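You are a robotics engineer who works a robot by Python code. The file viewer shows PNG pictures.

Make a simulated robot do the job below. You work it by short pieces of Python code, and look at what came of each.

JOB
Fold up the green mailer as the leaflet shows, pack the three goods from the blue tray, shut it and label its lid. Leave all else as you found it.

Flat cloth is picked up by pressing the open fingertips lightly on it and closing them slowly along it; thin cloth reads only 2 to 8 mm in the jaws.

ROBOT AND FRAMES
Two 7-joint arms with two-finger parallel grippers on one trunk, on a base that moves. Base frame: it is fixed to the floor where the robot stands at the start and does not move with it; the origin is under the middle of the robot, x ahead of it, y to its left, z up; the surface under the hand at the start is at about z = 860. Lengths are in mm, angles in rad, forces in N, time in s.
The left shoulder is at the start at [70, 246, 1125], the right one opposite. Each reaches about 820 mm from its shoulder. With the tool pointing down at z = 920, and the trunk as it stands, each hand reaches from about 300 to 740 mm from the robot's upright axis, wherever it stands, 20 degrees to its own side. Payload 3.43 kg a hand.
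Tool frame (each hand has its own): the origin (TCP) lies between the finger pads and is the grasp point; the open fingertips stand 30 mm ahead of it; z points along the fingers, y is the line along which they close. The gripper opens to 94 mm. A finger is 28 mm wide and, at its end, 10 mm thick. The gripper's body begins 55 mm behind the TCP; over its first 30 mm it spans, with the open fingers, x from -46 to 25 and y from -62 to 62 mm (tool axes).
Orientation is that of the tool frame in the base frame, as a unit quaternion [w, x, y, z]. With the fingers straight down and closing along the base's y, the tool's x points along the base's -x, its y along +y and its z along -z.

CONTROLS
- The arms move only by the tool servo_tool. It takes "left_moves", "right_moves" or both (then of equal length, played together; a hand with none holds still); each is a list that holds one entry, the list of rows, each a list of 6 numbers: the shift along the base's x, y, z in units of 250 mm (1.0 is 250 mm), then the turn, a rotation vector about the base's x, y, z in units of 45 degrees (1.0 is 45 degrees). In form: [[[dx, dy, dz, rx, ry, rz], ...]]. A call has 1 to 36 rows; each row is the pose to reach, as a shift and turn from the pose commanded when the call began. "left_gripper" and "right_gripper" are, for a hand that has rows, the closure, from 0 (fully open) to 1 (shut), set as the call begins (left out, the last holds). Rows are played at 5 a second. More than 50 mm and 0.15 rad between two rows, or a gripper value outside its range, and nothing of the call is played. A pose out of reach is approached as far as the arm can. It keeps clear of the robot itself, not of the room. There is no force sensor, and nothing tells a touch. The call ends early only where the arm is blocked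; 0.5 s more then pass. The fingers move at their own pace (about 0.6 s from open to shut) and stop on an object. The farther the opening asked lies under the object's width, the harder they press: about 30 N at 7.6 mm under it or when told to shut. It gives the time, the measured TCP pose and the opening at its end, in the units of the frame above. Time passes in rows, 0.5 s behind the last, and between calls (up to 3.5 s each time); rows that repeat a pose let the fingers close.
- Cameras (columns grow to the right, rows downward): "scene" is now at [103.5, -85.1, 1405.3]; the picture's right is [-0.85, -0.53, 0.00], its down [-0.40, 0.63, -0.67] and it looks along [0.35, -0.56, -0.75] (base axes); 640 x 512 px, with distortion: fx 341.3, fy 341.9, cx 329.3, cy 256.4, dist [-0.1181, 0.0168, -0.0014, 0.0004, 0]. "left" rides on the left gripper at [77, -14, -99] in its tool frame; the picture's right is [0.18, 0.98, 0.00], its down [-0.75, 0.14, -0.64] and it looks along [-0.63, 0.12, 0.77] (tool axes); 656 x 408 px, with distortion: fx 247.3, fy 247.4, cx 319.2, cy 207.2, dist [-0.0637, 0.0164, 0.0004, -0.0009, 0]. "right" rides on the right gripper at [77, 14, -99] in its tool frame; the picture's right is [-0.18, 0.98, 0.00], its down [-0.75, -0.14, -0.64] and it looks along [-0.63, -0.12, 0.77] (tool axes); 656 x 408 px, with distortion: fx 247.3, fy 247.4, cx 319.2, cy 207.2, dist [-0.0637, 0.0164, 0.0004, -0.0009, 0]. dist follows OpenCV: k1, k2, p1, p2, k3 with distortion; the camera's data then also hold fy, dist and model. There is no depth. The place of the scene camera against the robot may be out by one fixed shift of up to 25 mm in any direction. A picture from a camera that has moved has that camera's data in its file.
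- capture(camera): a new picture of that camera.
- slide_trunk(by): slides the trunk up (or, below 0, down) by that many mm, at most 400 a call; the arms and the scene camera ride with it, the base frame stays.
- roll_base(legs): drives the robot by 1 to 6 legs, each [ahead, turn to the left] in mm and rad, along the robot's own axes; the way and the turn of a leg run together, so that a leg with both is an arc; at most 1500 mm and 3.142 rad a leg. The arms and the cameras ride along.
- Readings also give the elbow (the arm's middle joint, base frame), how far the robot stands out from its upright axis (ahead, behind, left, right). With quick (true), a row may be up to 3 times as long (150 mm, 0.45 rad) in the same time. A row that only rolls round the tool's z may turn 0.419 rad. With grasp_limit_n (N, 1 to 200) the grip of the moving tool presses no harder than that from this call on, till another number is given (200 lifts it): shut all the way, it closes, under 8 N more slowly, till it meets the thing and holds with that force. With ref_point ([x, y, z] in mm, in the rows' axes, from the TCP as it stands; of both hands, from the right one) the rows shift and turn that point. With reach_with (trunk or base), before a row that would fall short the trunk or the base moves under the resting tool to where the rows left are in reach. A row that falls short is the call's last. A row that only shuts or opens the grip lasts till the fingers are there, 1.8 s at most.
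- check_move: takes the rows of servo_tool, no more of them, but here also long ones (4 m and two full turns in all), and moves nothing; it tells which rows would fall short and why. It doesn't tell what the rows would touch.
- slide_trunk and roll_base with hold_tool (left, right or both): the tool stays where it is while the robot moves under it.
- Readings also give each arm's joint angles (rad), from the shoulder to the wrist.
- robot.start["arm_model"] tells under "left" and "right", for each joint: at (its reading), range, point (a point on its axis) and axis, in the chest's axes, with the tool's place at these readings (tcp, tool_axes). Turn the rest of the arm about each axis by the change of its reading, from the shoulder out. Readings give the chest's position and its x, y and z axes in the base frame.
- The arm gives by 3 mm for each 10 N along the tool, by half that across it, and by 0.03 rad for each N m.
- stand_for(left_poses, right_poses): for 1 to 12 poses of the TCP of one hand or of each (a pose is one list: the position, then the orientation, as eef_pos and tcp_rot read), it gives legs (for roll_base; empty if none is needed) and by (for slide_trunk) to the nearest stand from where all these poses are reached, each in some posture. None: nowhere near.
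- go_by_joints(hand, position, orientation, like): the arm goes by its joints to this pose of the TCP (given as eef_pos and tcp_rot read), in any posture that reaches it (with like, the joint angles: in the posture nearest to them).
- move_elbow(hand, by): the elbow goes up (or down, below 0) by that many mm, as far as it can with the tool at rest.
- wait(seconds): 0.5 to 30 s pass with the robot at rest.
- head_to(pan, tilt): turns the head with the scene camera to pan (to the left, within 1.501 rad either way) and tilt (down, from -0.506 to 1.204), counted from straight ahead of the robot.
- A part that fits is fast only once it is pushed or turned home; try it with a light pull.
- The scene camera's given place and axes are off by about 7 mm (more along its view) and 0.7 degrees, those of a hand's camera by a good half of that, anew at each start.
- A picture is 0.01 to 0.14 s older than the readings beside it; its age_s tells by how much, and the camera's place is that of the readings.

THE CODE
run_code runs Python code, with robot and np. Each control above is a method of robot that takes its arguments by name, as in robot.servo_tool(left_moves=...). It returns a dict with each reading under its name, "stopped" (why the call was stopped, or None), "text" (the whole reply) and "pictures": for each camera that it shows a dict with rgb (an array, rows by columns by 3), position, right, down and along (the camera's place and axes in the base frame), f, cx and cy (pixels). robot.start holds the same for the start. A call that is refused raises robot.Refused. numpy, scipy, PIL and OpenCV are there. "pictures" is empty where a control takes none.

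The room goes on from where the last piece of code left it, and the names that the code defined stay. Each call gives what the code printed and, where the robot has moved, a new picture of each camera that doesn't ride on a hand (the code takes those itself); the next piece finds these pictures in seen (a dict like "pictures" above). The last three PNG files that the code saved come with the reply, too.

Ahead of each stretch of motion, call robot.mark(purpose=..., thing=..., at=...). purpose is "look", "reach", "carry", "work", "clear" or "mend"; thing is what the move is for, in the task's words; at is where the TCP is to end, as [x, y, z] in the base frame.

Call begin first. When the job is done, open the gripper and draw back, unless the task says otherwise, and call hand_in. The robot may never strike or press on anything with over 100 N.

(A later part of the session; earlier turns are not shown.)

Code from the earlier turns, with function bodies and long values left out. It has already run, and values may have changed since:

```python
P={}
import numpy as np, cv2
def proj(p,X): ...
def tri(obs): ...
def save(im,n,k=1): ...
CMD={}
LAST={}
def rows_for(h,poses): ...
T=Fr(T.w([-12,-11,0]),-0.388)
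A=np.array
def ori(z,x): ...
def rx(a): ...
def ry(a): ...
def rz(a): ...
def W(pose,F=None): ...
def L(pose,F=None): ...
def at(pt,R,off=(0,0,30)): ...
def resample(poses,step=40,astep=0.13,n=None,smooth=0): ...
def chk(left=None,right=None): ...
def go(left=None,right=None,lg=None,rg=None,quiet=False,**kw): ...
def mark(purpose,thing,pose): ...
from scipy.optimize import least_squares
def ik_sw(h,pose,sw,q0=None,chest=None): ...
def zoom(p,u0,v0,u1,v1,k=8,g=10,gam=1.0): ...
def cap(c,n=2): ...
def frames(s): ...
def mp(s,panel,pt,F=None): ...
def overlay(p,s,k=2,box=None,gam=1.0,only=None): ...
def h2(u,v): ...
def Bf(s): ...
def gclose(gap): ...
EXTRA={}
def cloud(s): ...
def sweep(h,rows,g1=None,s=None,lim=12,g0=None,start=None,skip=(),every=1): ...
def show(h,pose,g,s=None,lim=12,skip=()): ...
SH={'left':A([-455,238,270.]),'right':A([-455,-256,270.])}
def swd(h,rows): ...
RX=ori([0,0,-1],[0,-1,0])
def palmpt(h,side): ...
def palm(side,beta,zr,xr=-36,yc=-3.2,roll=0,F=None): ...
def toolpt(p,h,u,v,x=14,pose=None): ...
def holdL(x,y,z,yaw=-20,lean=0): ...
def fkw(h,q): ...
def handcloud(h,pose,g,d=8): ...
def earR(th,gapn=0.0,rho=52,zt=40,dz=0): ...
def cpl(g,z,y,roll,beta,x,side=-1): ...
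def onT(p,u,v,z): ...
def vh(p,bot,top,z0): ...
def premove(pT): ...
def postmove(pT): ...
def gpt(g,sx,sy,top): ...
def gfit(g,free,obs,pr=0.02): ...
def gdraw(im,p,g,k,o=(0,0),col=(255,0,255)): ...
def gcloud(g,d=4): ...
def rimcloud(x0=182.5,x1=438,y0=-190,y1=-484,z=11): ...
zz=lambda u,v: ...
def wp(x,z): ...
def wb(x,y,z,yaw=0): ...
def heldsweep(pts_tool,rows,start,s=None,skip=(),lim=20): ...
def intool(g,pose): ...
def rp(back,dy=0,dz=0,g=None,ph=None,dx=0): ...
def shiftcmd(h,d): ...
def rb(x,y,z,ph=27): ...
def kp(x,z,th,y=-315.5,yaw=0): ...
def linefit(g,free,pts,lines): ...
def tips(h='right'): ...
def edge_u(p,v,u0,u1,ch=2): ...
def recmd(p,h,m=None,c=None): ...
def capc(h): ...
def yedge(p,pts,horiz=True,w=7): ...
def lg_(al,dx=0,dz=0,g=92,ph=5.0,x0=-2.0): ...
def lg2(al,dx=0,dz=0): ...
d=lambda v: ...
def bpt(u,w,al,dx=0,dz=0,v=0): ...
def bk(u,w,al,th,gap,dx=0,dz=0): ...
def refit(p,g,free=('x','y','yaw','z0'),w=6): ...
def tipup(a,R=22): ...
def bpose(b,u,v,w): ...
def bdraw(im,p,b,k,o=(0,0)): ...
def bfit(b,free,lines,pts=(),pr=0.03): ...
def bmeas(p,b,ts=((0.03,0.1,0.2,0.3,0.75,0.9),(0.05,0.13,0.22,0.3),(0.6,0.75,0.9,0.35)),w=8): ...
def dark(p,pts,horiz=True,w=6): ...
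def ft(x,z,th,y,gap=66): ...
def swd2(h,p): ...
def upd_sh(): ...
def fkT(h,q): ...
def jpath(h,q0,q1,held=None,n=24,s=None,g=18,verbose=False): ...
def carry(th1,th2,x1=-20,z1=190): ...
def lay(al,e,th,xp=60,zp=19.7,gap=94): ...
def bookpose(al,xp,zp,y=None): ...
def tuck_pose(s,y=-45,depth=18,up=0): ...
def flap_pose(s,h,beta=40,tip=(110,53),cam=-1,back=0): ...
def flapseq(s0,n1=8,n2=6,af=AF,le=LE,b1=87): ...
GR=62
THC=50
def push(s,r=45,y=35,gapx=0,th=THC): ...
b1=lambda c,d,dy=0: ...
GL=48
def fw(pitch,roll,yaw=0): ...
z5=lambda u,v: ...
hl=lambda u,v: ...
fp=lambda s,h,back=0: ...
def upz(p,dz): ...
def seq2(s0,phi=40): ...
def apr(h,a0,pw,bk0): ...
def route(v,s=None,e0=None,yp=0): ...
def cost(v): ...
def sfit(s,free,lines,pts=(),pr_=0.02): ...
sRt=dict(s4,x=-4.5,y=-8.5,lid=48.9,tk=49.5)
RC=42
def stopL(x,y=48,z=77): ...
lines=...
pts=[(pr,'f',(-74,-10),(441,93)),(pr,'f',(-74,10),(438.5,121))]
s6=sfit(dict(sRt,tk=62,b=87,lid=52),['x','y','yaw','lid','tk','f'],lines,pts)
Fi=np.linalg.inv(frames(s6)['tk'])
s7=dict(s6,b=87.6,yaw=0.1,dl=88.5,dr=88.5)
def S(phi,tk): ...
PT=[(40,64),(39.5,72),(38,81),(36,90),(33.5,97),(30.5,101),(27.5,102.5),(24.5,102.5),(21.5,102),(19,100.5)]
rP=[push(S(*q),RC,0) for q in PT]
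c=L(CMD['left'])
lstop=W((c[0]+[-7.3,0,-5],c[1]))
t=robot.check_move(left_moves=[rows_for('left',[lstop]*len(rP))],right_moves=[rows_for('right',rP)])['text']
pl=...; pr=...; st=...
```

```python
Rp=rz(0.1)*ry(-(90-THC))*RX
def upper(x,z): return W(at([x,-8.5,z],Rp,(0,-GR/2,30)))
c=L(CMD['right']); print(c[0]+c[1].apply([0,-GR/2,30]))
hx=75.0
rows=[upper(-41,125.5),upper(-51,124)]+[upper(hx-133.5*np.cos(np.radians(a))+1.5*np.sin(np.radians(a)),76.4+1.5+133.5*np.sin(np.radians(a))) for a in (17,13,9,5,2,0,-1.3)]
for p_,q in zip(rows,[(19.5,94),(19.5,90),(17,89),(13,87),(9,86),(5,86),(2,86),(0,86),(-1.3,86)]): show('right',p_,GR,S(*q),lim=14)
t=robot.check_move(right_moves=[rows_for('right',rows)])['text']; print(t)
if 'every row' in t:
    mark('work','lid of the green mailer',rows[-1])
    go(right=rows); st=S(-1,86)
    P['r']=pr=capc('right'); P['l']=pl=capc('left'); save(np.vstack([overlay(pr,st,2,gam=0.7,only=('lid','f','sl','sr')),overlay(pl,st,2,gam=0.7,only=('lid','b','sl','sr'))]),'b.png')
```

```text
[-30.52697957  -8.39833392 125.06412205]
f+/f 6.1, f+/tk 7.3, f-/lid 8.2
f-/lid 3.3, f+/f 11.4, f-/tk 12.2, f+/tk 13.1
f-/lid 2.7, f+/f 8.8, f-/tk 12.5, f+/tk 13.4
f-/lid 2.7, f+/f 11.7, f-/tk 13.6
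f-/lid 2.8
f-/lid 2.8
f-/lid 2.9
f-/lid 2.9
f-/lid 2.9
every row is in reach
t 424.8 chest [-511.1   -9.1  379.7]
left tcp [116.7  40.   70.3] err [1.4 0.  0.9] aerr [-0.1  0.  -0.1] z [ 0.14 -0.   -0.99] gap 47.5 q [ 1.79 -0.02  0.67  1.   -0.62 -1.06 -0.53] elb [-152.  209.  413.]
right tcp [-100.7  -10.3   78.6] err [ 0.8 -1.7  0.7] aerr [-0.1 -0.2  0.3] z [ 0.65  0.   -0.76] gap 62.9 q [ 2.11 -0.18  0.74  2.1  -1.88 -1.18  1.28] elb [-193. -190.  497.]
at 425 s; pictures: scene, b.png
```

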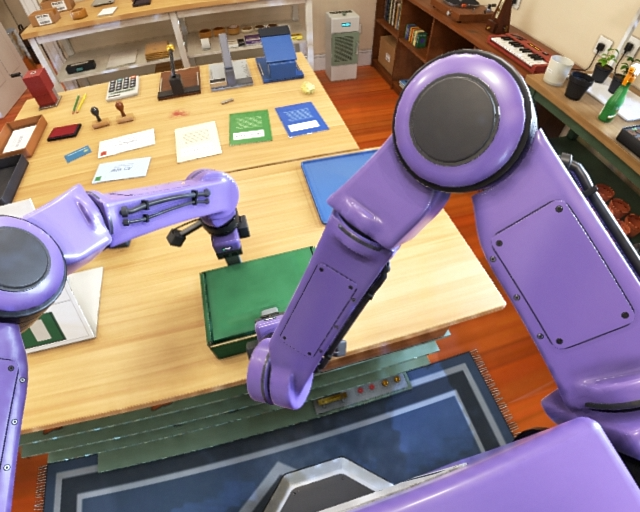

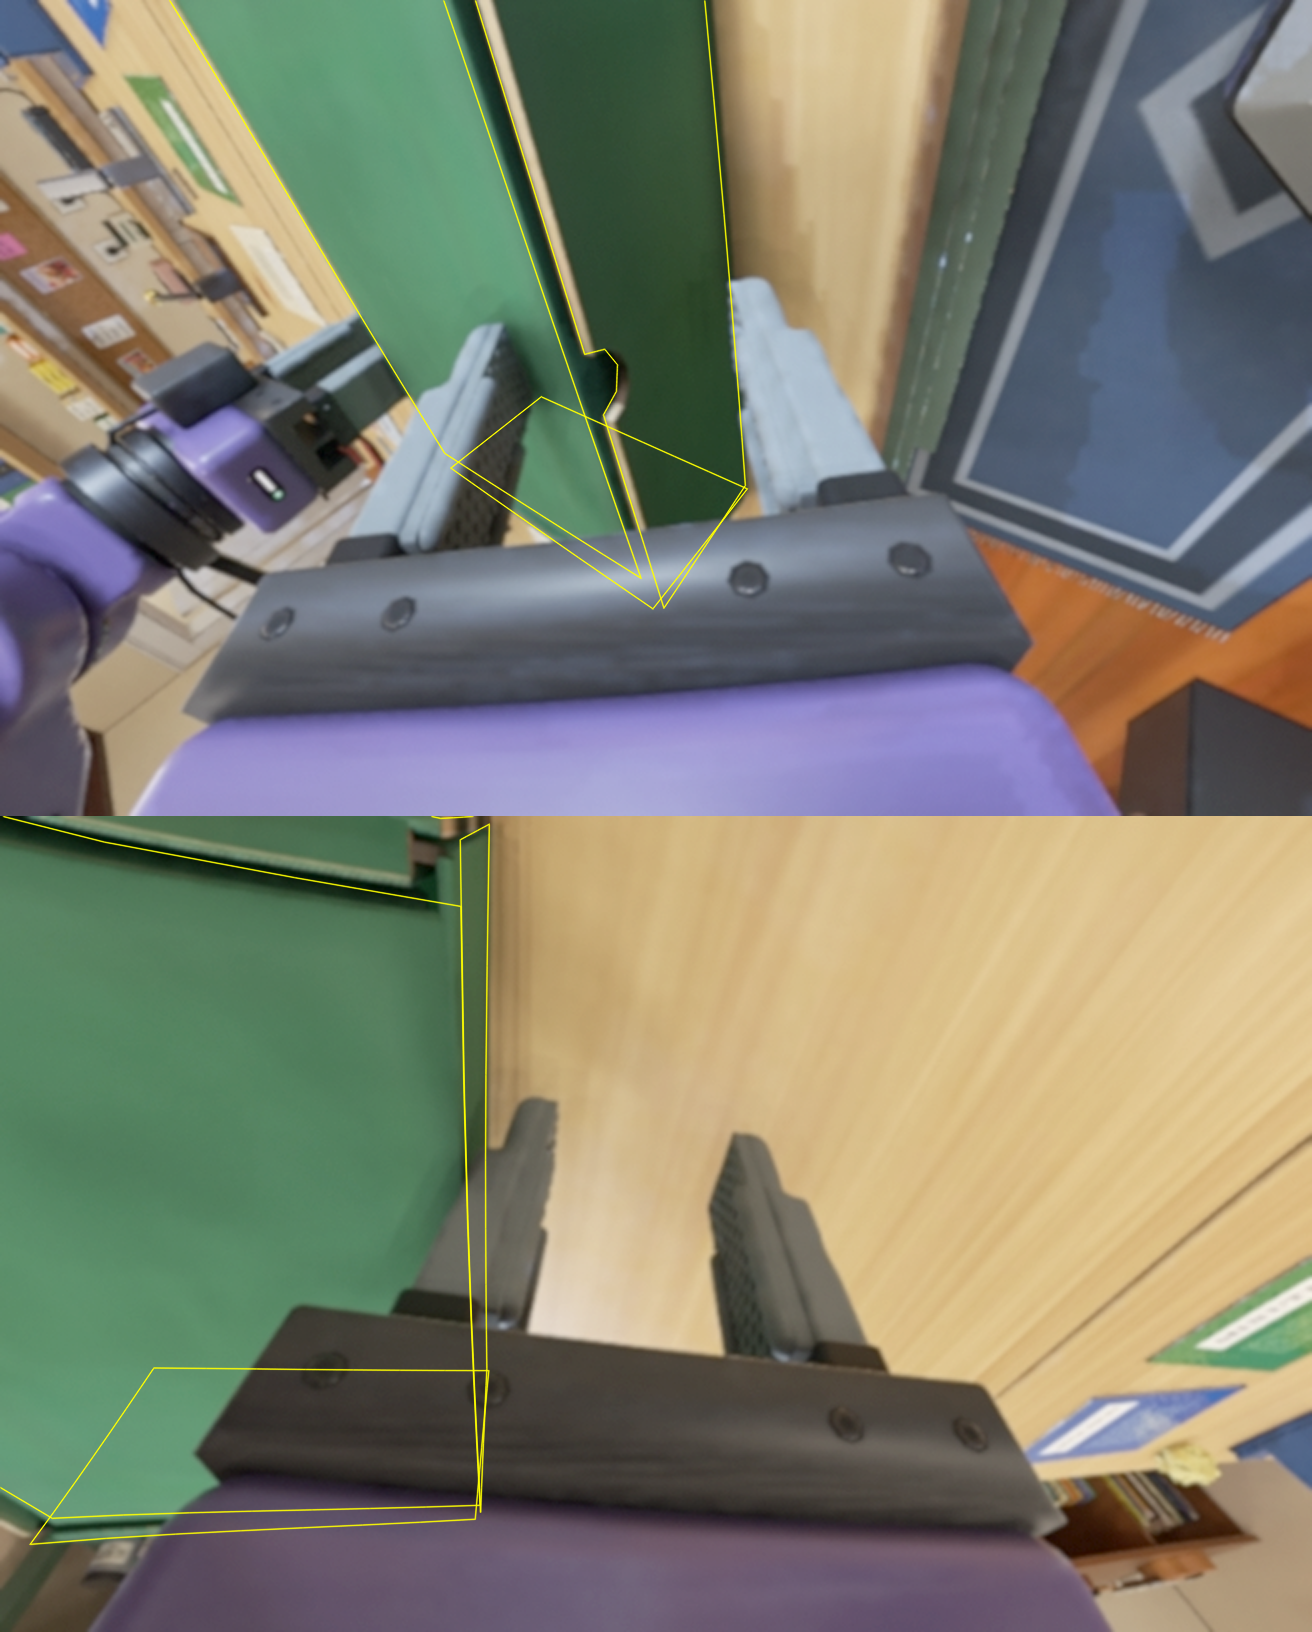

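```python
C0=cloud(st); print(C0['leaf'].min(0).round(),C0['leaf'].max(0).round(),C0['block'].min(0).round(),C0['block'].max(0).round())
LB=dict(x=310.,y=363.,yaw=-10.,z=67.5)
def lpose(lb,psi,pitch,cam,back=0,pin=(-42,-18),dz=0,tilt=0):
    "tips' centre at label point pin; cam=+1 camera on the left, -1 on the right; tilt: label's far end dips"
    Rl=rz(lb['yaw'])*ry(tilt); R=Rl*rz(psi)*ry(pitch)*ori([1,0,0],[0,cam,0])
    pt=A([lb['x'],lb['y'],lb['z']+dz])+Rl.apply([pin[0],pin[1],0])
    return W(at(pt-R.apply([0,0,back]),R))
LT=dict(x=-7.,y=-27.5,yaw=0.1,z=84.)
for psi in (30,36,45,55):
    for cam in (-1,1):
        print('psi',psi,'cam',cam,end=': '); show('left',lpose(LB,psi,12,cam),24,lim=30,skip=('block',))
for psi in (33,45):
  for q0 in ([2,0.6,0.8,1.3,-1,-1.5,-1.5],[2,0.6,0.8,1.3,-1,-1.5,2.5],[2,0.6,0.8,1.3,1.5,1.5,1]):
    for sw in (60,30,0):
        qa,e,e2,el=ik_sw('left',lpose(LB,psi,12,-1),sw,q0=q0); qb,f,f2,fl_=ik_sw('left',lpose(LT,psi,12,-1),sw,q0=qa)
        print(psi,sw,'pick',qa.round(2),round(e),el.round(),'place',qb.round(2),round(f),fl_.round())
print(swd('left',[lpose(LB,33,12,-1),lpose(LT,33,12,-1)]))
```

```text
[ 19. 361.   1.] [180. 791. 266.] [275. 287.  10.] [390. 425.  68.]
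psi 30 cam -1: body/leaf 17.0, body/table 23.5, wrist/leaf 24.6
psi 30 cam 1: cam/leaf -1.9, body/leaf 22.9, body/table 23.5, wrist/leaf 24.6
psi 36 cam -1: body/table 23.5
psi 36 cam 1: cam/leaf -1.1, body/table 23.5
psi 45 cam -1: body/table 23.5
psi 45 cam 1: cam/leaf 7.4, body/table 23.5
psi 55 cam -1: body/table 23.5, wrist/b 27.9, wrist/sl 27.9, wrist/ebl 28.0
psi 55 cam 1: body/table 23.5, wrist/b 27.9, wrist/sl 27.9, wrist/ebl 28.0, cam/leaf 28.8
33 60 pick [ 1.6   0.32  0.42  1.04 -2.64 -1.02 -1.86] 0 [-160.  315.  356.] place [ 0.69 -0.11  1.6   1.43 -2.5  -2.85 -1.72] 10 [-259.  175.  154.]
33 30 pick [ 1.45  0.51  0.87  1.04 -2.85 -1.05 -2.12] 1 [-180.  357.  322.] place [ 0.66 -0.12  1.63  1.42 -2.54 -2.85 -1.75] 6 [-265.  173.  150.]
33 0 pick [ 1.41  0.54  0.97  1.05 -2.85 -1.06 -2.2 ] 6 [-183.  362.  316.] place [ 0.62 -0.12  1.66  1.42 -2.59 -2.85 -1.77] 1 [-272.  170.  145.]
33 60 pick [ 0.93  0.64  2.08  1.09 -2.85 -0.84  2.99] 59 [-231.  388.  238.] place [ 0.37  0.05  2.18  1.94 -2.85 -2.07  2.99] 172 [-319.  226.  109.]
33 30 pick [ 0.92  0.64  2.09  1.1  -2.85 -0.84  2.99] 59 [-232.  388.  237.] place [ 0.37  0.05  2.18  1.94 -2.85 -2.07  2.99] 172 [-320.  226.  109.]
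33 0 pick [ 0.91  0.64  2.11  1.11 -2.85 -0.86  2.99] 59 [-234.  389.  234.] place [ 0.36  0.05  2.19  1.95 -2.85 -2.07  2.99] 172 [-321.  225.  108.]
33 60 pick [ 1.6   0.32  0.42  1.04 -0.04  1.02  0.74] 0 [-160.  315.  356.] place [ 1.46 -0.38  0.9   1.42 -0.54  2.85 -0.36] 1 [-184.  105.  328.]
33 30 pick [ 1.41  0.54  0.95  1.04 -0.32  1.05  0.42] 0 [-184.  363.  315.] place [ 0.66 -0.12  1.63  1.42 -1.97  2.85 -1.18] 6 [-265.  173.  150.]
33 0 pick [ 1.1   0.62  1.57  1.04 -0.57  1.    0.12] 0 [-214.  380.  258.] place [ 0.62 -0.12  1.66  1.42 -2.03  2.85 -1.2 ] 1 [-272.  170.  145.]
45 60 pick [ 1.53  0.22  0.48  0.89 -2.31 -1.14 -2.  ] 0 [-155.  286.  336.] place [ 1.45 -0.39  0.95  1.3  -1.01 -2.85 -0.91] 21 [-186.  102.  325.]
45 30 pick [ 1.36  0.4   1.    0.89 -2.64 -1.22 -2.2 ] 0 [-172.  325.  301.] place [ 0.52 -0.29  1.85  1.18 -2.78 -2.85 -1.78] 7 [-300.  125.  144.]
45 0 pick [ 1.21  0.46  1.35  0.89 -2.85 -1.24 -2.35] 1 [-186.  338.  272.] place [ 0.5  -0.3   1.87  1.18 -2.82 -2.85 -1.79] 4 [-304.  122.  143.]
45 60 pick [ 1.22  0.07  1.89  0.04 -2.85 -0.61  2.99] 81 [-163.  227.  283.] place [ 0.37 -0.02  2.22  1.88 -2.85 -2.15  2.99] 201 [-318.  206.  111.]
45 30 pick [ 0.93  0.52  2.2   1.   -2.85 -1.03  2.99] 74 [-218.  358.  230.] place [ 0.37 -0.02  2.23  1.88 -2.85 -2.16  2.99] 201 [-318.  206.  111.]
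45 0 pick [ 0.91  0.52  2.22  1.02 -2.85 -1.04  2.99] 74 [-220.  359.  227.] place [ 0.36 -0.03  2.23  1.88 -2.85 -2.16  2.99] 201 [-320.  205.  110.]
45 60 pick [1.53 0.22 0.48 0.89 0.21 1.14 0.52] 0 [-155.  286.  336.] place [ 1.45 -0.39  0.95  1.3  -0.44  2.85 -0.35] 21 [-186.  102.  325.]
45 30 pick [ 1.36  0.4   1.    0.89 -0.17  1.22  0.27] 0 [-172.  325.  301.] place [ 1.43 -0.39  0.95  1.28 -0.46  2.85 -0.36] 21 [-187.  102.  321.]
45 0 pick [ 1.11  0.47  1.57  0.89 -0.53  1.22  0.03] 0 [-195.  339.  254.] place [ 0.5  -0.3   1.87  1.18 -2.25  2.85 -1.22] 4 [-304.  122.  143.]
[571, 512]
at 425 s; pictures: none, as the robot has not moved
```

```python
c0=A(LAST['chest position']); ex=T.R.apply([1,0,0]); ey=T.R.apply([0,1,0])
for psi,pitch in ((30,12),(30,22)):
  for back,dzz in ((60,0),(90,0),(110,0),(90,-80),(60,-100)):
    ch=c0-ex*back+[0,0,dzz]; out=[]
    for sw in (60,30,0):
        qb,f,f2,fl_=ik_sw('left',lpose(LT,psi,pitch,-1),sw,q0=[1.4,0.0,0.9,1.2,-0.3,2.0,0.0],chest=ch); out.append(f'{qb.round(2)} {f:.0f}')
    q=L(lpose(LT,psi,pitch,-1)); w=q[0]+q[1].apply([0,0,-190]); print(psi,pitch,back,dzz,'swd',round(np.linalg.norm(w-SH['left']-[-back,0,dzz])),*out)
ps=P['s']=cap('scene'); save(zoom(ps,0,120,360,400,3,0),'a.png')
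```

```text
30 12 60 0 swd 530 [ 1.47 -0.34  0.89  1.32 -0.31  2.46 -0.14] 0 [ 1.17 -0.17  1.22  1.32 -1.06  2.71 -0.65] 0 [ 0.83 -0.11  1.57  1.32 -1.51  2.57 -0.85] 0
30 12 90 0 swd 546 [ 1.48 -0.36  0.86  1.22 -0.17  2.29 -0.06] 0 [ 1.2  -0.19  1.2   1.22 -0.85  2.5  -0.47] 0 [ 0.88 -0.13  1.57  1.22 -1.33  2.42 -0.71] 0
30 12 110 0 swd 557 [ 1.48 -0.37  0.84  1.14 -0.1   2.19 -0.02] 0 [ 1.21 -0.21  1.19  1.14 -0.73  2.38 -0.39] 0 [ 0.91 -0.15  1.57  1.14 -1.23  2.33 -0.62] 0
30 12 90 -80 swd 515 [ 1.75 -0.33  0.93  1.4  -0.02  2.33 -0.09] 0 [ 1.42 -0.16  1.23  1.4  -0.82  2.69 -0.65] 0 [ 1.07 -0.09  1.57  1.4  -1.42  2.72 -1.02] 0
30 12 60 -100 swd 492 [ 1.81 -0.31  0.98  1.53 -0.08  2.47 -0.16] 0 [ 1.57 -0.18  1.16  1.53 -0.76  2.85 -0.68] 2 [ 1.5  -0.14  1.22  1.54 -0.87  2.85 -0.74] 8
30 22 60 0 swd 515 [ 1.6  -0.31  0.91  1.4   0.07  2.21  0.06] 0 [ 1.28 -0.14  1.23  1.4  -0.66  2.54 -0.44] 0 [ 0.93 -0.08  1.57  1.4  -1.26  2.6  -0.83] 0
30 22 90 0 swd 532 [ 1.61 -0.33  0.88  1.31  0.16  2.08  0.09] 0 [ 1.31 -0.16  1.21  1.31 -0.5   2.37 -0.34] 0 [ 0.98 -0.1   1.57  1.31 -1.08  2.43 -0.69] 0
30 22 110 0 swd 543 [ 1.61 -0.34  0.86  1.23  0.21  2.    0.1 ] 0 [ 1.32 -0.17  1.2   1.23 -0.42  2.26 -0.28] 0 [ 1.   -0.11  1.57  1.23 -0.98  2.33 -0.62] 0
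30 22 90 -80 swd 506 [ 1.88 -0.31  0.93  1.45  0.35  2.07  0.07] 0 [ 1.54 -0.13  1.23  1.45 -0.37  2.47 -0.41] 0 [ 1.18 -0.07  1.57  1.45 -1.11  2.7  -0.94] 0
30 22 60 -100 swd 483 [ 1.95 -0.29  0.98  1.57  0.36  2.16  0.07] 0 [ 1.59 -0.12  1.26  1.57 -0.48  2.66 -0.53] 0 [ 1.41 -0.07  1.4   1.58 -0.9   2.85 -0.86] 5
at 425 s; pictures: a.png
```

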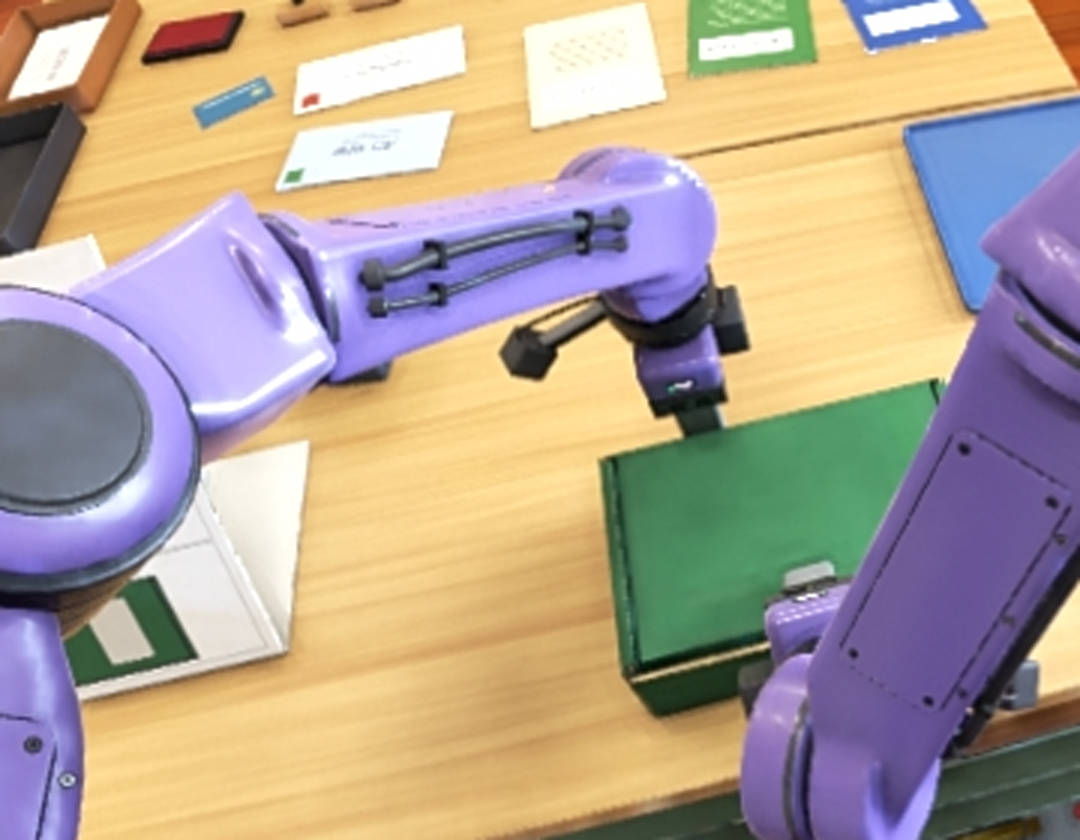

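```python
c=L(CMD['right']); cl=L(CMD['left'])
rows=[W((c[0]+[-1,0,4],c[1])),W((c[0]+[-2,0,10],c[1])),W((c[0]+[-4,0,17],c[1]))]
rl=[W((cl[0]+d,cl[1])) for d in ([2,0,0],[7,2,3],[12,6,10])]
mark('clear','lid of the green mailer',rows[-1])
go(left=rl,right=rows)
P['r']=pr=capc('right'); P['l']=pl=capc('left'); st=S(0,86); save(np.vstack([overlay(pr,st,2,gam=0.7,only=('lid','f')),overlay(pl,st,2,gam=0.7,only=('lid','b','sl','sr'))]),'b.png')
ps=P['s']=cap('scene'); save(overlay(ps,st,6,(180,230,350,380),only=('lid','f')),'a.png')
```

```text
t 425.8 chest [-510.4   -9.6  380.8]
left tcp [126.5  44.1  79.3] err [-0.8 -1.9 -0.1] aerr [-0.1  0.2 -0.2] z [ 0.14 -0.   -0.99] gap 47.8 q [ 1.78 -0.02  0.68  0.95 -0.59 -1.1  -0.56] elb [-152.  209.  409.]
right tcp [-105.5  -10.3   96.3] err [ 0.  -1.7  1.4] aerr [-0.1 -0.   0.2] z [ 0.64  0.   -0.77] gap 62.5 q [ 2.16 -0.15  0.78  2.14 -1.83 -1.18  1.25] elb [-193. -196.  514.]
at 426 s; pictures: scene, b.png, a.png
```

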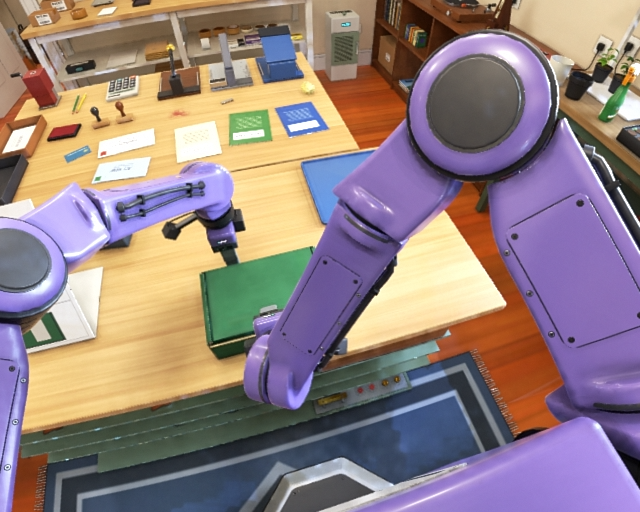

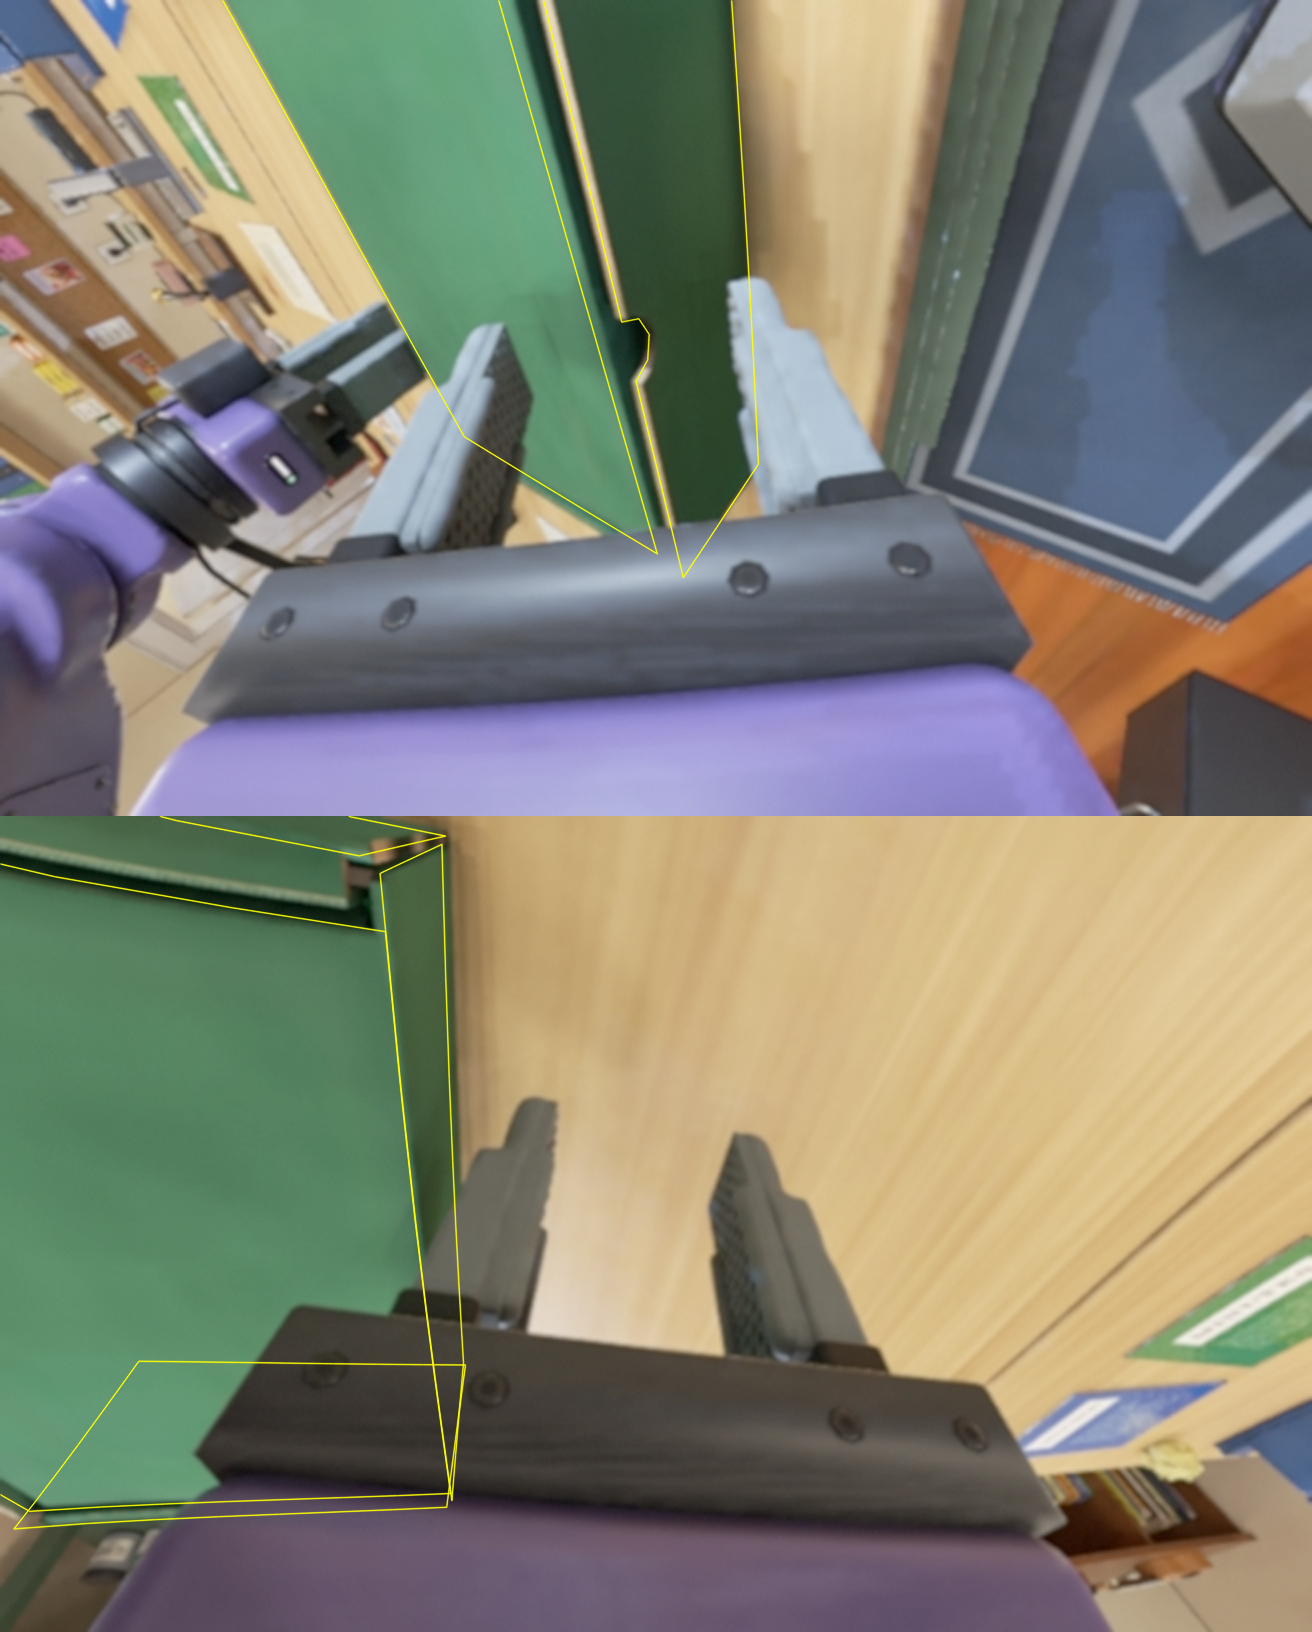

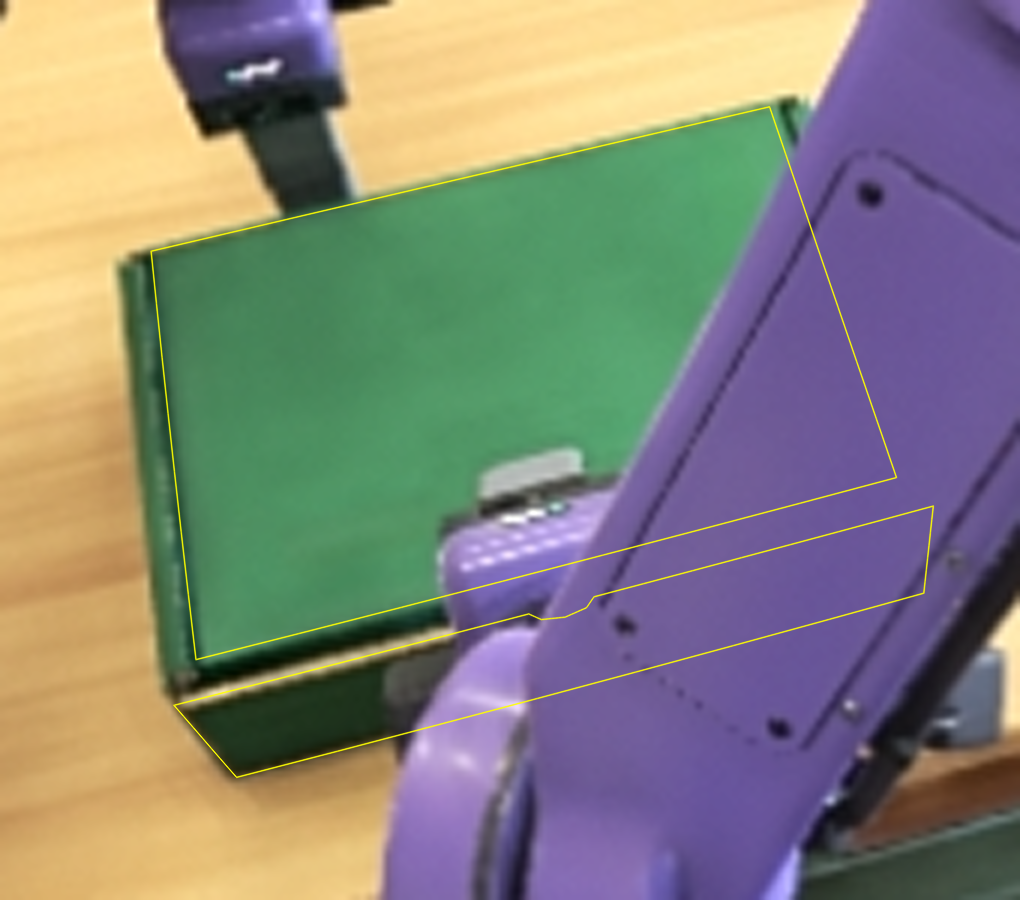

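```python
for k in ('book','white','red'): EXTRA.pop(k,None)
q0=A(LAST['left_joint angles'])
for back,dz,sw in ((55,8,30),(70,15,30),(70,15,50)):
    tg=lpose(LB,32,12,-1,back=back,dz=dz); q1,e,e2,el=ik_sw('left',tg,sw,q0=[1.41,0.54,0.95,1.04,-0.32,1.05,0.42]); print(back,sw,q1.round(2),round(e,1),el.round()); jpath('left',q0,q1,None,n=30,g=48)
tg=lpose(LB,32,12,-1,back=60,dz=10); q1,*_=ik_sw('left',tg,35,q0=[1.41,0.54,0.95,1.04,-0.32,1.05,0.42]); jpath('left',q0,q1,None,n=11,g=48,verbose=True)
c=L(CMD['right']); park=W((A([0,-300,235]),ry(-25)*RX))
rR=resample([CMD['right'],W((c[0]+[-8,-8,60],c[1])),W((A([-60,-160,205]),ry(-32)*RX)),park],smooth=1)
sweep('right',rR,lim=25); print(swd('right',rR)); chk(right=rR)
```

```text
55 30 [ 1.54  0.67  0.88  1.4  -0.4   1.26  0.34] 0.0 [-198.  397.  348.]
dev 77 held zmin 1000000000 cam/b -17[0.48], cam/lid -17[0.48], cam/dl -15[0.41], cam/gl -14[0.38], cam/il -14[0.38], cam/sl -12[0.34]
70 30 [ 1.58  0.7   0.86  1.5  -0.41  1.32  0.31] 0.0 [-202.  404.  358.]
dev 74 held zmin 1000000000 cam/lid -15[0.45], cam/dl -15[0.41], cam/il -15[0.38], cam/gl -15[0.38], cam/b -14[0.55], cam/sl -12[0.34]
70 50 [ 1.77  0.5   0.51  1.5  -0.24  1.31  0.56] 0.0 [-178.  362.  402.]
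dev 73 held zmin 1000000000 cam/gl -11[0.41], cam/il -11[0.41], cam/lid -11[0.48], cam/dl -11[0.48], cam/b -11[0.52], cam/sl -10[0.38]
0.0 [126.  45.  74.] [ 0.14 -0.   -0.99] [-0.  1. -0.] [-151.  211.  411.]
0.1 [136.  34.  64.] [ 0.2  -0.19 -0.96] [-0.23  0.94 -0.23] [-150.  229.  407.]
0.2 [150.  29.  62.] [ 0.29 -0.34 -0.9 ] [-0.44  0.78 -0.44] [-149.  248.  402.]
0.3 [167.  32.  65.] [ 0.41 -0.44 -0.8 ] [-0.6   0.53 -0.6 ] [-150.  267.  397.]
0.4 [185.  46.  72.] [ 0.54 -0.49 -0.69] [-0.69  0.21 -0.69] [-153.  286.  392.]
0.5 [202.  71.  81.] [ 0.68 -0.47 -0.57] [-0.69 -0.14 -0.71] [-156.  304.  387.]
0.6 [216. 107.  90.] [ 0.8  -0.38 -0.46] [-0.6  -0.46 -0.66] [-161.  322.  382.]
0.7 [223. 152.  96.] [ 0.9  -0.24 -0.36] [-0.42 -0.73 -0.54] [-167.  340.  377.]
0.8 [221. 205. 100.] [ 0.96 -0.06 -0.29] [-0.17 -0.91 -0.38] [-174.  357.  372.]
0.9 [209. 262. 100.] [ 0.96  0.15 -0.24] [ 0.1  -0.98 -0.19] [-183.  374.  367.]
1.0 [184. 320.  96.] [ 0.91  0.37 -0.21] [ 0.37 -0.93 -0.  ] [-192.  391.  362.]
dev 76 held zmin 1000000000 cam/b -15[0.50], cam/lid -15[0.50], cam/gl -14[0.40], cam/il -14[0.40], cam/dl -13[0.40], cam/sl -11[0.40]
right 10 rows: f-/lid 17.5[0.2], f+/f 20.9[0.2], f-/tk 23.6[0.2]
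[336, 318, 304, 297, 296, 300, 310, 325, 344, 366]
every row is in reach
at 426 s; pictures: scene
```

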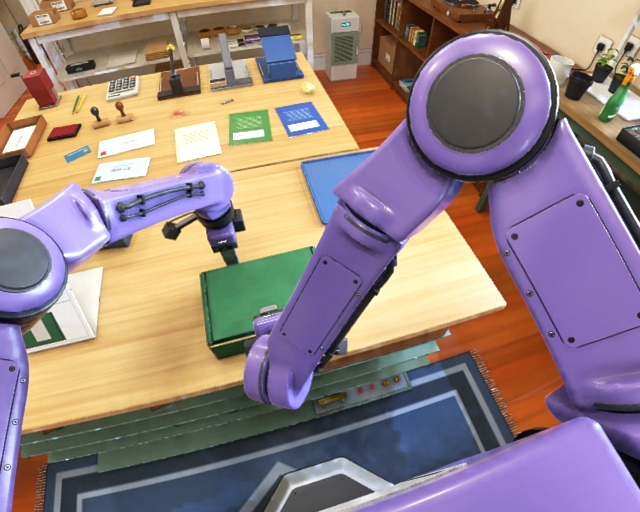

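```python
tg=lpose(LB,32,12,-1,back=62,dz=8); q1,*_=ik_sw('left',tg,35,q0=[1.41,0.54,0.95,1.04,-0.32,1.05,0.42])
pts_=[fkT('left',q0+(q1-q0)*t)[0] for t in np.linspace(0,1,21)]; c=L(CMD['left']); e=L(tg)
way=[]
for t,p_ in zip(np.linspace(0,1,21),pts_):
    pos=p_[0]+(c[0]-pts_[0][0])*(1-t)+(e[0]-pts_[-1][0])*t+A([-12,55,95])*np.sin(np.pi*t**0.7)
    way.append(W((pos,p_[1])))
way[0]=CMD['left']; way[-1]=tg
rL=resample(way,step=40,astep=0.14); n=len(rL); print(n,swd('left',rL)); sweep('left',rL,g1=34,lim=35)
print(robot.check_move(left_moves=[rows_for('left',rL+[lpose(LB,32,12,-1)])],right_moves=[rows_for('right',rR+[rR[-1]]*(n+1-len(rR)))])['text'])
```

```text
25 [566, 556, 548, 541, 536, 531, 527, 523, 520, 517, 514, 512, 510, 508, 507, 506, 505, 505, 505, 505, 505, 506, 507, 508, 509]
left 25 rows: f-/b 14.4[0.2], f-/lid 14.4[0.2], body/leaf 19.2[28.0]
every row is in reach
at 426 s; pictures: scene
```

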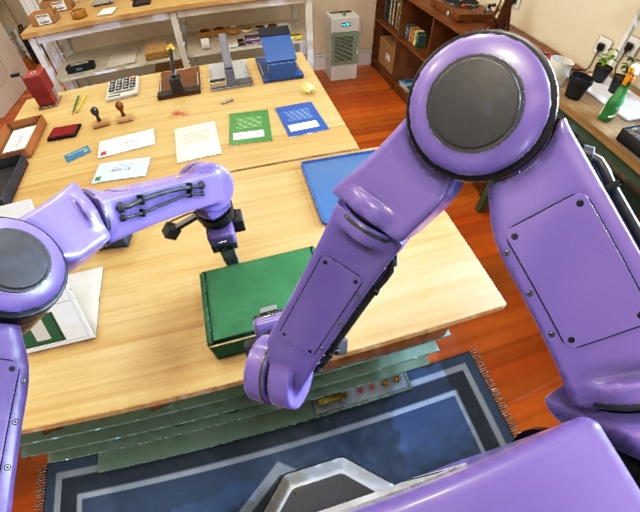

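```python
ps=P['s']; cnr=onT(ps,96,336.5,1); print('leaflet corner',cnr.round())
if cnr[1]>352:
    mark('reach','label',lpose(LB,32,12,-1))
    go(left=rL,right=rR,lg=gclose(34),rg=gclose(20))
    P['l']=pl=capc('left'); save(pl['rgb'],'b.png',2)
    P['s']=ps=cap('scene'); save(zoom(ps,40,170,200,290,7,10),'a.png')
```

```text
leaflet corner [ 31. 362.   1.]
t 431.3 chest [-510.7  -10.3  378.9]
left tcp [183.4 318.4  93.8] err [ 1.4 -0.5 -0.8] aerr [ 0.   0.  -0.1] z [ 0.91  0.37 -0.21] gap 34.0 q [ 1.57  0.65  0.81  1.42 -0.38  1.29  0.38] elb [-195.  394.  355.]
right tcp [  -0.5 -300.3  231.8] err [-0.5 -0.3 -3.2] aerr [-0.2 -0.1  0.1] z [ 0.42 -0.   -0.91] gap 19.6 q [ 2.68  0.89  0.35  2.1  -1.24 -0.95 -0.41] elb [-334. -474.  531.]
at 431 s; pictures: scene, b.png, a.png
```

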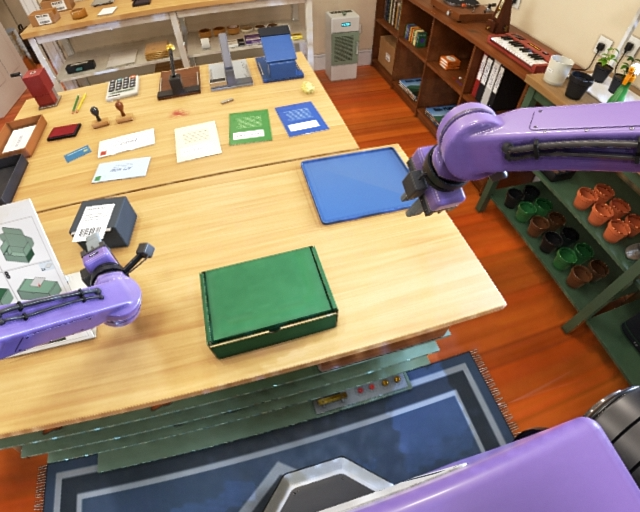

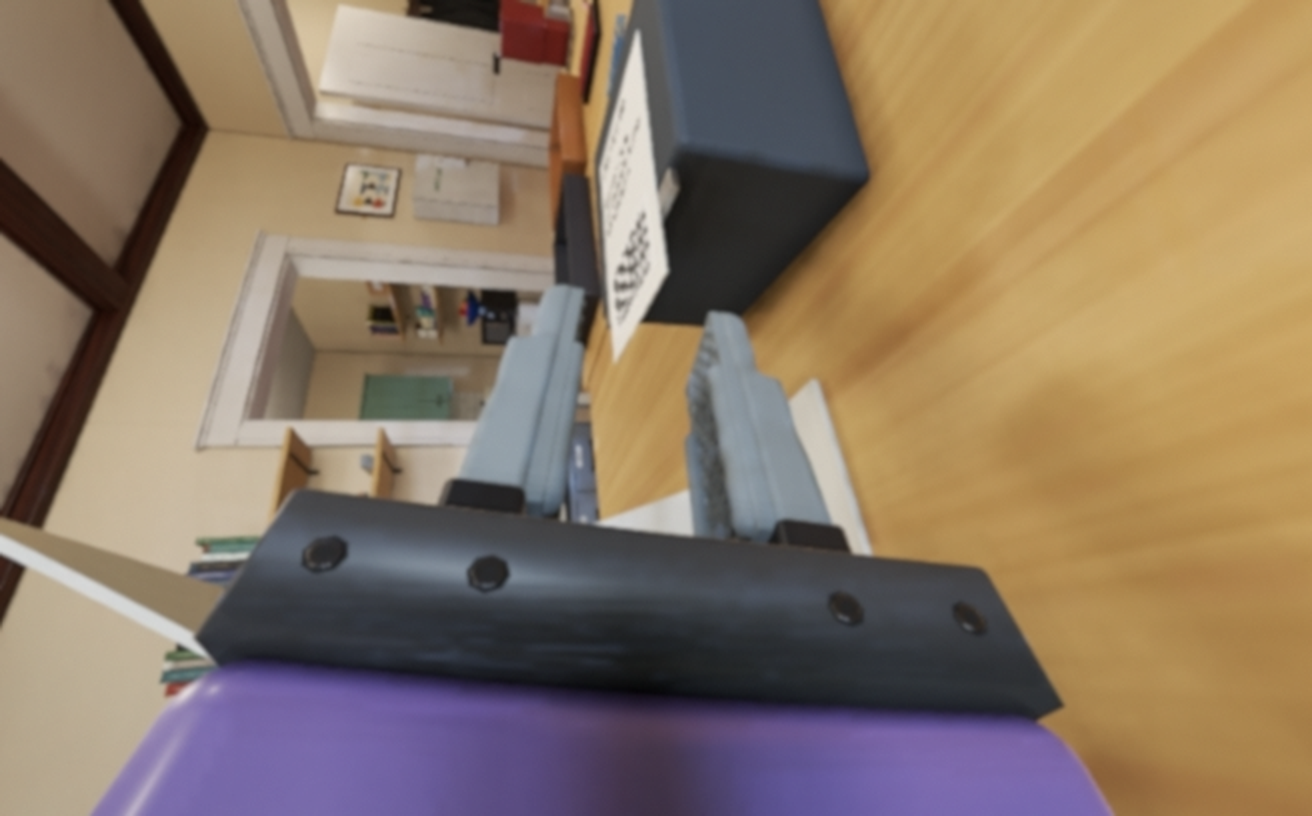

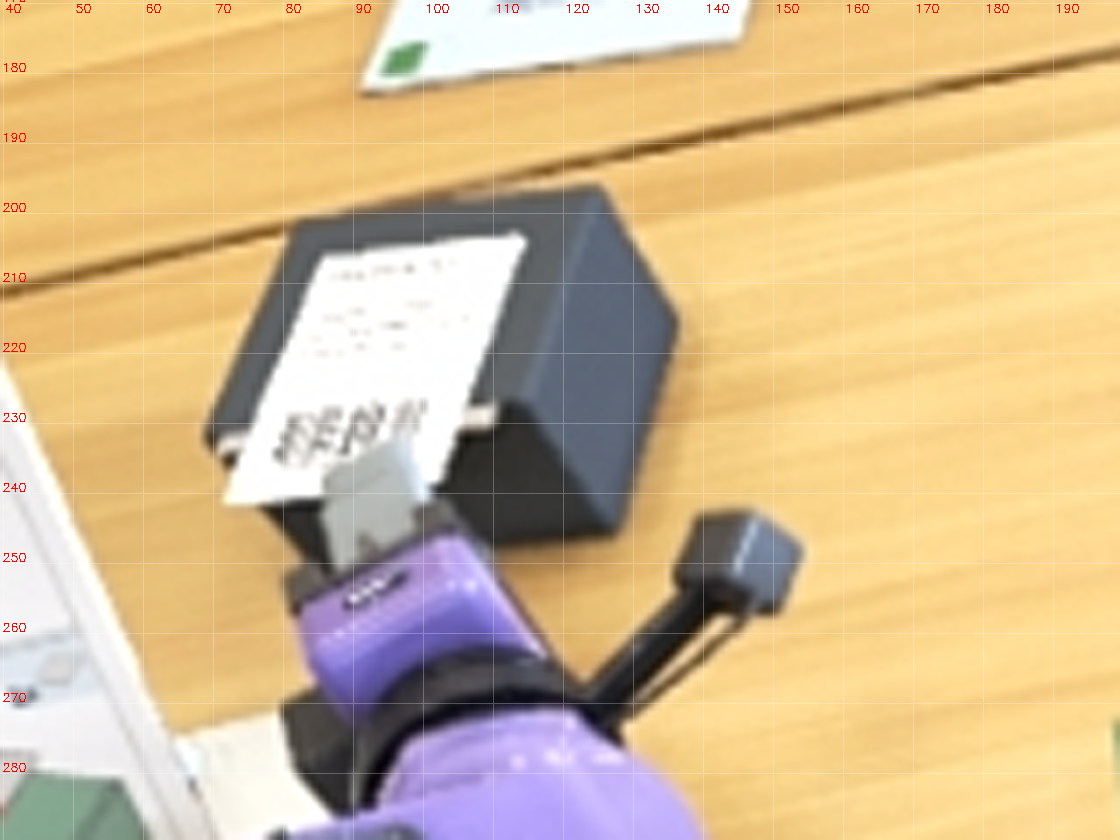

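```python
save(zoom(pl,290,5,360,195,7,10),'a.png')
print('block foot',onT(pl,*h2(866,180),1).round(1),onT(pl,*h2(742,316),1).round(1),'scene',onT(ps,128.3,246,1).round(1),onT(ps,136.5,215.5,1).round(1))
obsL={(-1,-1):h2(669,271),(-1,1):h2(616,362),(1,-1):h2(638,31),(1,1):h2(598,175)}
obsS={(1,1):(85.5,206),(1,-1):(114.7,203.2),(-1,1):(71.3,241.7)}
for k in obsS: X,e=tri([(pl,*obsL[k]),(ps,*obsS[k])]); print(k,T.l(X).round(1),np.round(e,1))
X,e=tri([(pl,*h2(680,152)),(ps,114.5,227)]); print('block top corner',T.l(X).round(1),np.round(e,1))
X,e=tri([(pl,*h2(672,170)),(ps,110.3,228)]); print('bar end',T.l(X).round(1),np.round(e,1))
def lcorner(lb,a,b): return A([lb['x'],lb['y'],lb['z']])+(rz(lb['yaw'])*ry(lb.get('tilt',0))*rx(lb.get('roll',0))).apply([a*lb['l']/2,b*lb['w']/2,0])
def lfit(lb,free,obs):
    def f(v):
        t=dict(lb); t.update(zip(free,v)); return np.r_[np.concatenate([(proj(p_,T.w(lcorner(t,*k)))-uv)*w for p_,k,uv,w in obs]),0.01*(v-[lb[k] for k in free])]
    r=least_squares(f,[float(lb[k]) for k in free]); t=dict(lb); t.update(zip(free,map(float,r.x))); print({k:round(t[k],1) for k in t},'res',r.fun[:-len(free)].round(1)); return t
LB=dict(LB,l=112,w=74,tilt=0,roll=0)
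L2=lfit(LB,['x','y','z','yaw','l','w','tilt'],[(pl,k,uv,1) for k,uv in obsL.items()]+[(ps,k,uv,0.6) for k,uv in obsS.items()])
print([lcorner(L2,*k).round(1) for k in obsL])
```

```text
block foot [269.6 305.8   1. ] [284.  404.2   1. ] scene [267.3 302.5   1. ] [372.6 287.    1. ]
(1, 1) [360.8 386.4  77. ] [1.6 1.6]
(1, -1) [348.8 310.   75.8] [0.5 0.5]
(-1, 1) [251.5 405.5  73.2] [0.5 0.5]
block top corner [263.7 303.   74.9] [1.1 1.1]
bar end [265.8 312.8  73.9] [0.3 0.3]
{'x': 298.8, 'y': 357.9, 'yaw': -10.6, 'z': 75.2, 'l': 108.9, 'w': 79.0, 'tilt': -1.6, 'roll': 0} res [ 0.5 -0.2 -0.6  0.2 -0.2  0.2  0.1 -0.5 -0.3  0.6 -0.1  0.4 -0.3 -0.3]
[array([238. , 329.1,  73.7]), array([252.5, 406.7,  73.7]), array([345. , 309.1,  76.8]), array([359.5, 386.8,  76.8])]
at 431 s; pictures: a.png
```

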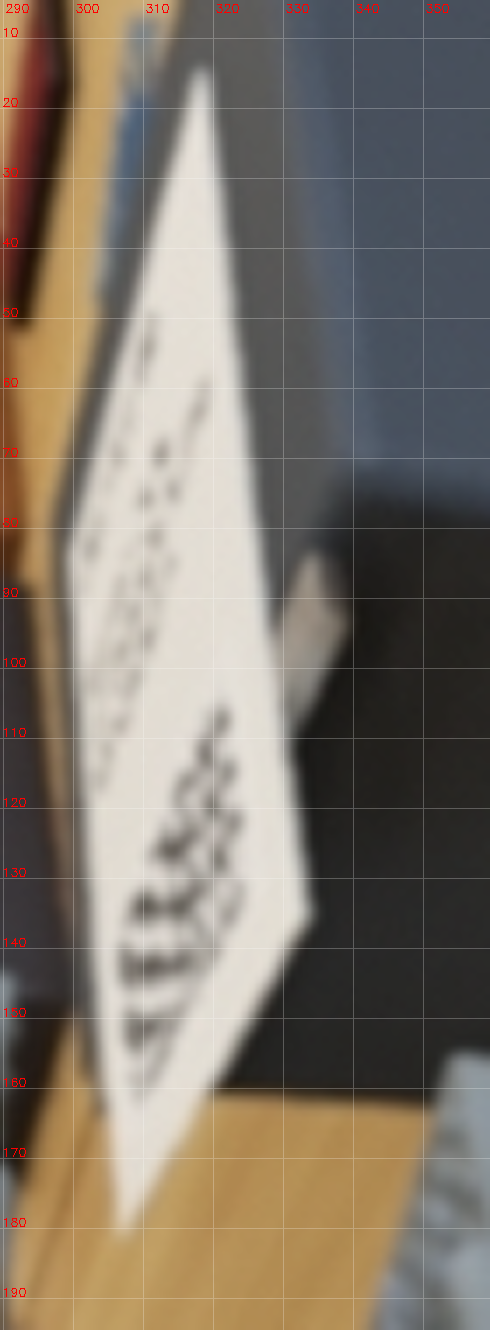

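```python
LB=dict(L2,z=74.2,tilt=0); PIN=(-LB['l']/2+11.5,-LB['w']/2+22); PSI=32; PIT=6
lp=lambda lb,back=0,dz=0,tilt=0: lpose(lb,PSI,PIT,-1,back=back,pin=PIN,dz=dz,tilt=tilt)
EXTRA['blk2']=A([A([268,303,0])+rz(-10).apply([a,b,z]) for a in (0,3,50,100) for b in np.arange(0,125,3) for z in np.arange(2,75,3)]+[A([268,303,0])+rz(-10).apply([-3,b,71]) for b in np.arange(10,115,2)])
rows=[lp(LB,30,1),lp(LB,13),lp(LB,3),lp(LB)]
sweep('left',rows,g1=22,lim=25,skip=('block',)); print(swd('left',rows),np.degrees((rows[0][1]*CMD['left'][1].inv()).magnitude()),np.linalg.norm(rows[0][0]-CMD['left'][0]))
```

```text
left 4 rows: f+/blk2 15.9[7.0], body/leaf 18.1[1.0], f-/blk2 18.6[7.0], body/table 20.4[7.0]
[536, 552, 560, 563] 6.0268916399145 21.99634889855378
at 431 s; pictures: none, as the robot has not moved
```

```python
mark('reach','label',rows[-1])
go(left=rows,lg=gclose(22))
P['l0']=pl0=pl; P['l']=pl=capc('left')
def ldraw(im,p,lb,k,o=(0,0),col=(255,0,255)):
    X=A([lcorner(lb,a,b) for a,b in ((-1,-1),(-1,1),(1,1),(1,-1),(-1,-1))]); Z=np.vstack([np.linspace(a,c,10) for a,c in zip(X[:-1],X[1:])]); uv=(proj(p,T.w(Z))-o+0.5)*k-0.5
    for a,c in zip(uv[:-1],uv[1:]):
        if np.isfinite(a).all() and np.isfinite(c).all(): cv2.line(im,tuple(int(v*16) for v in a),tuple(int(v*16) for v in c),col,1,cv2.LINE_AA,4)
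    return im
save(ldraw(zoom(pl,230,0,430,280,4,10),pl,LB,4,(230,0)),'b.png')
```

```text
t 432.5 chest [-510.5  -10.4  378.9]
left tcp [225.6 338.1  76.3] err [ 0.   0.4 -1. ] aerr [-0.   0.1 -0.1] z [ 0.93  0.36 -0.11] gap 21.7 q [ 1.43  0.52  0.82  1.09 -0.46  1.18  0.55] elb [-182.  362.  317.]
right tcp [   2.1 -300.2  231.4] err [ 2.1 -0.2 -3.6] aerr [-0.2 -0.1  0.1] z [ 0.42 -0.   -0.91] gap 19.6 q [ 2.68  0.89  0.35  2.1  -1.24 -0.95 -0.41] elb [-334. -474.  531.]
at 433 s; pictures: scene, b.png
```

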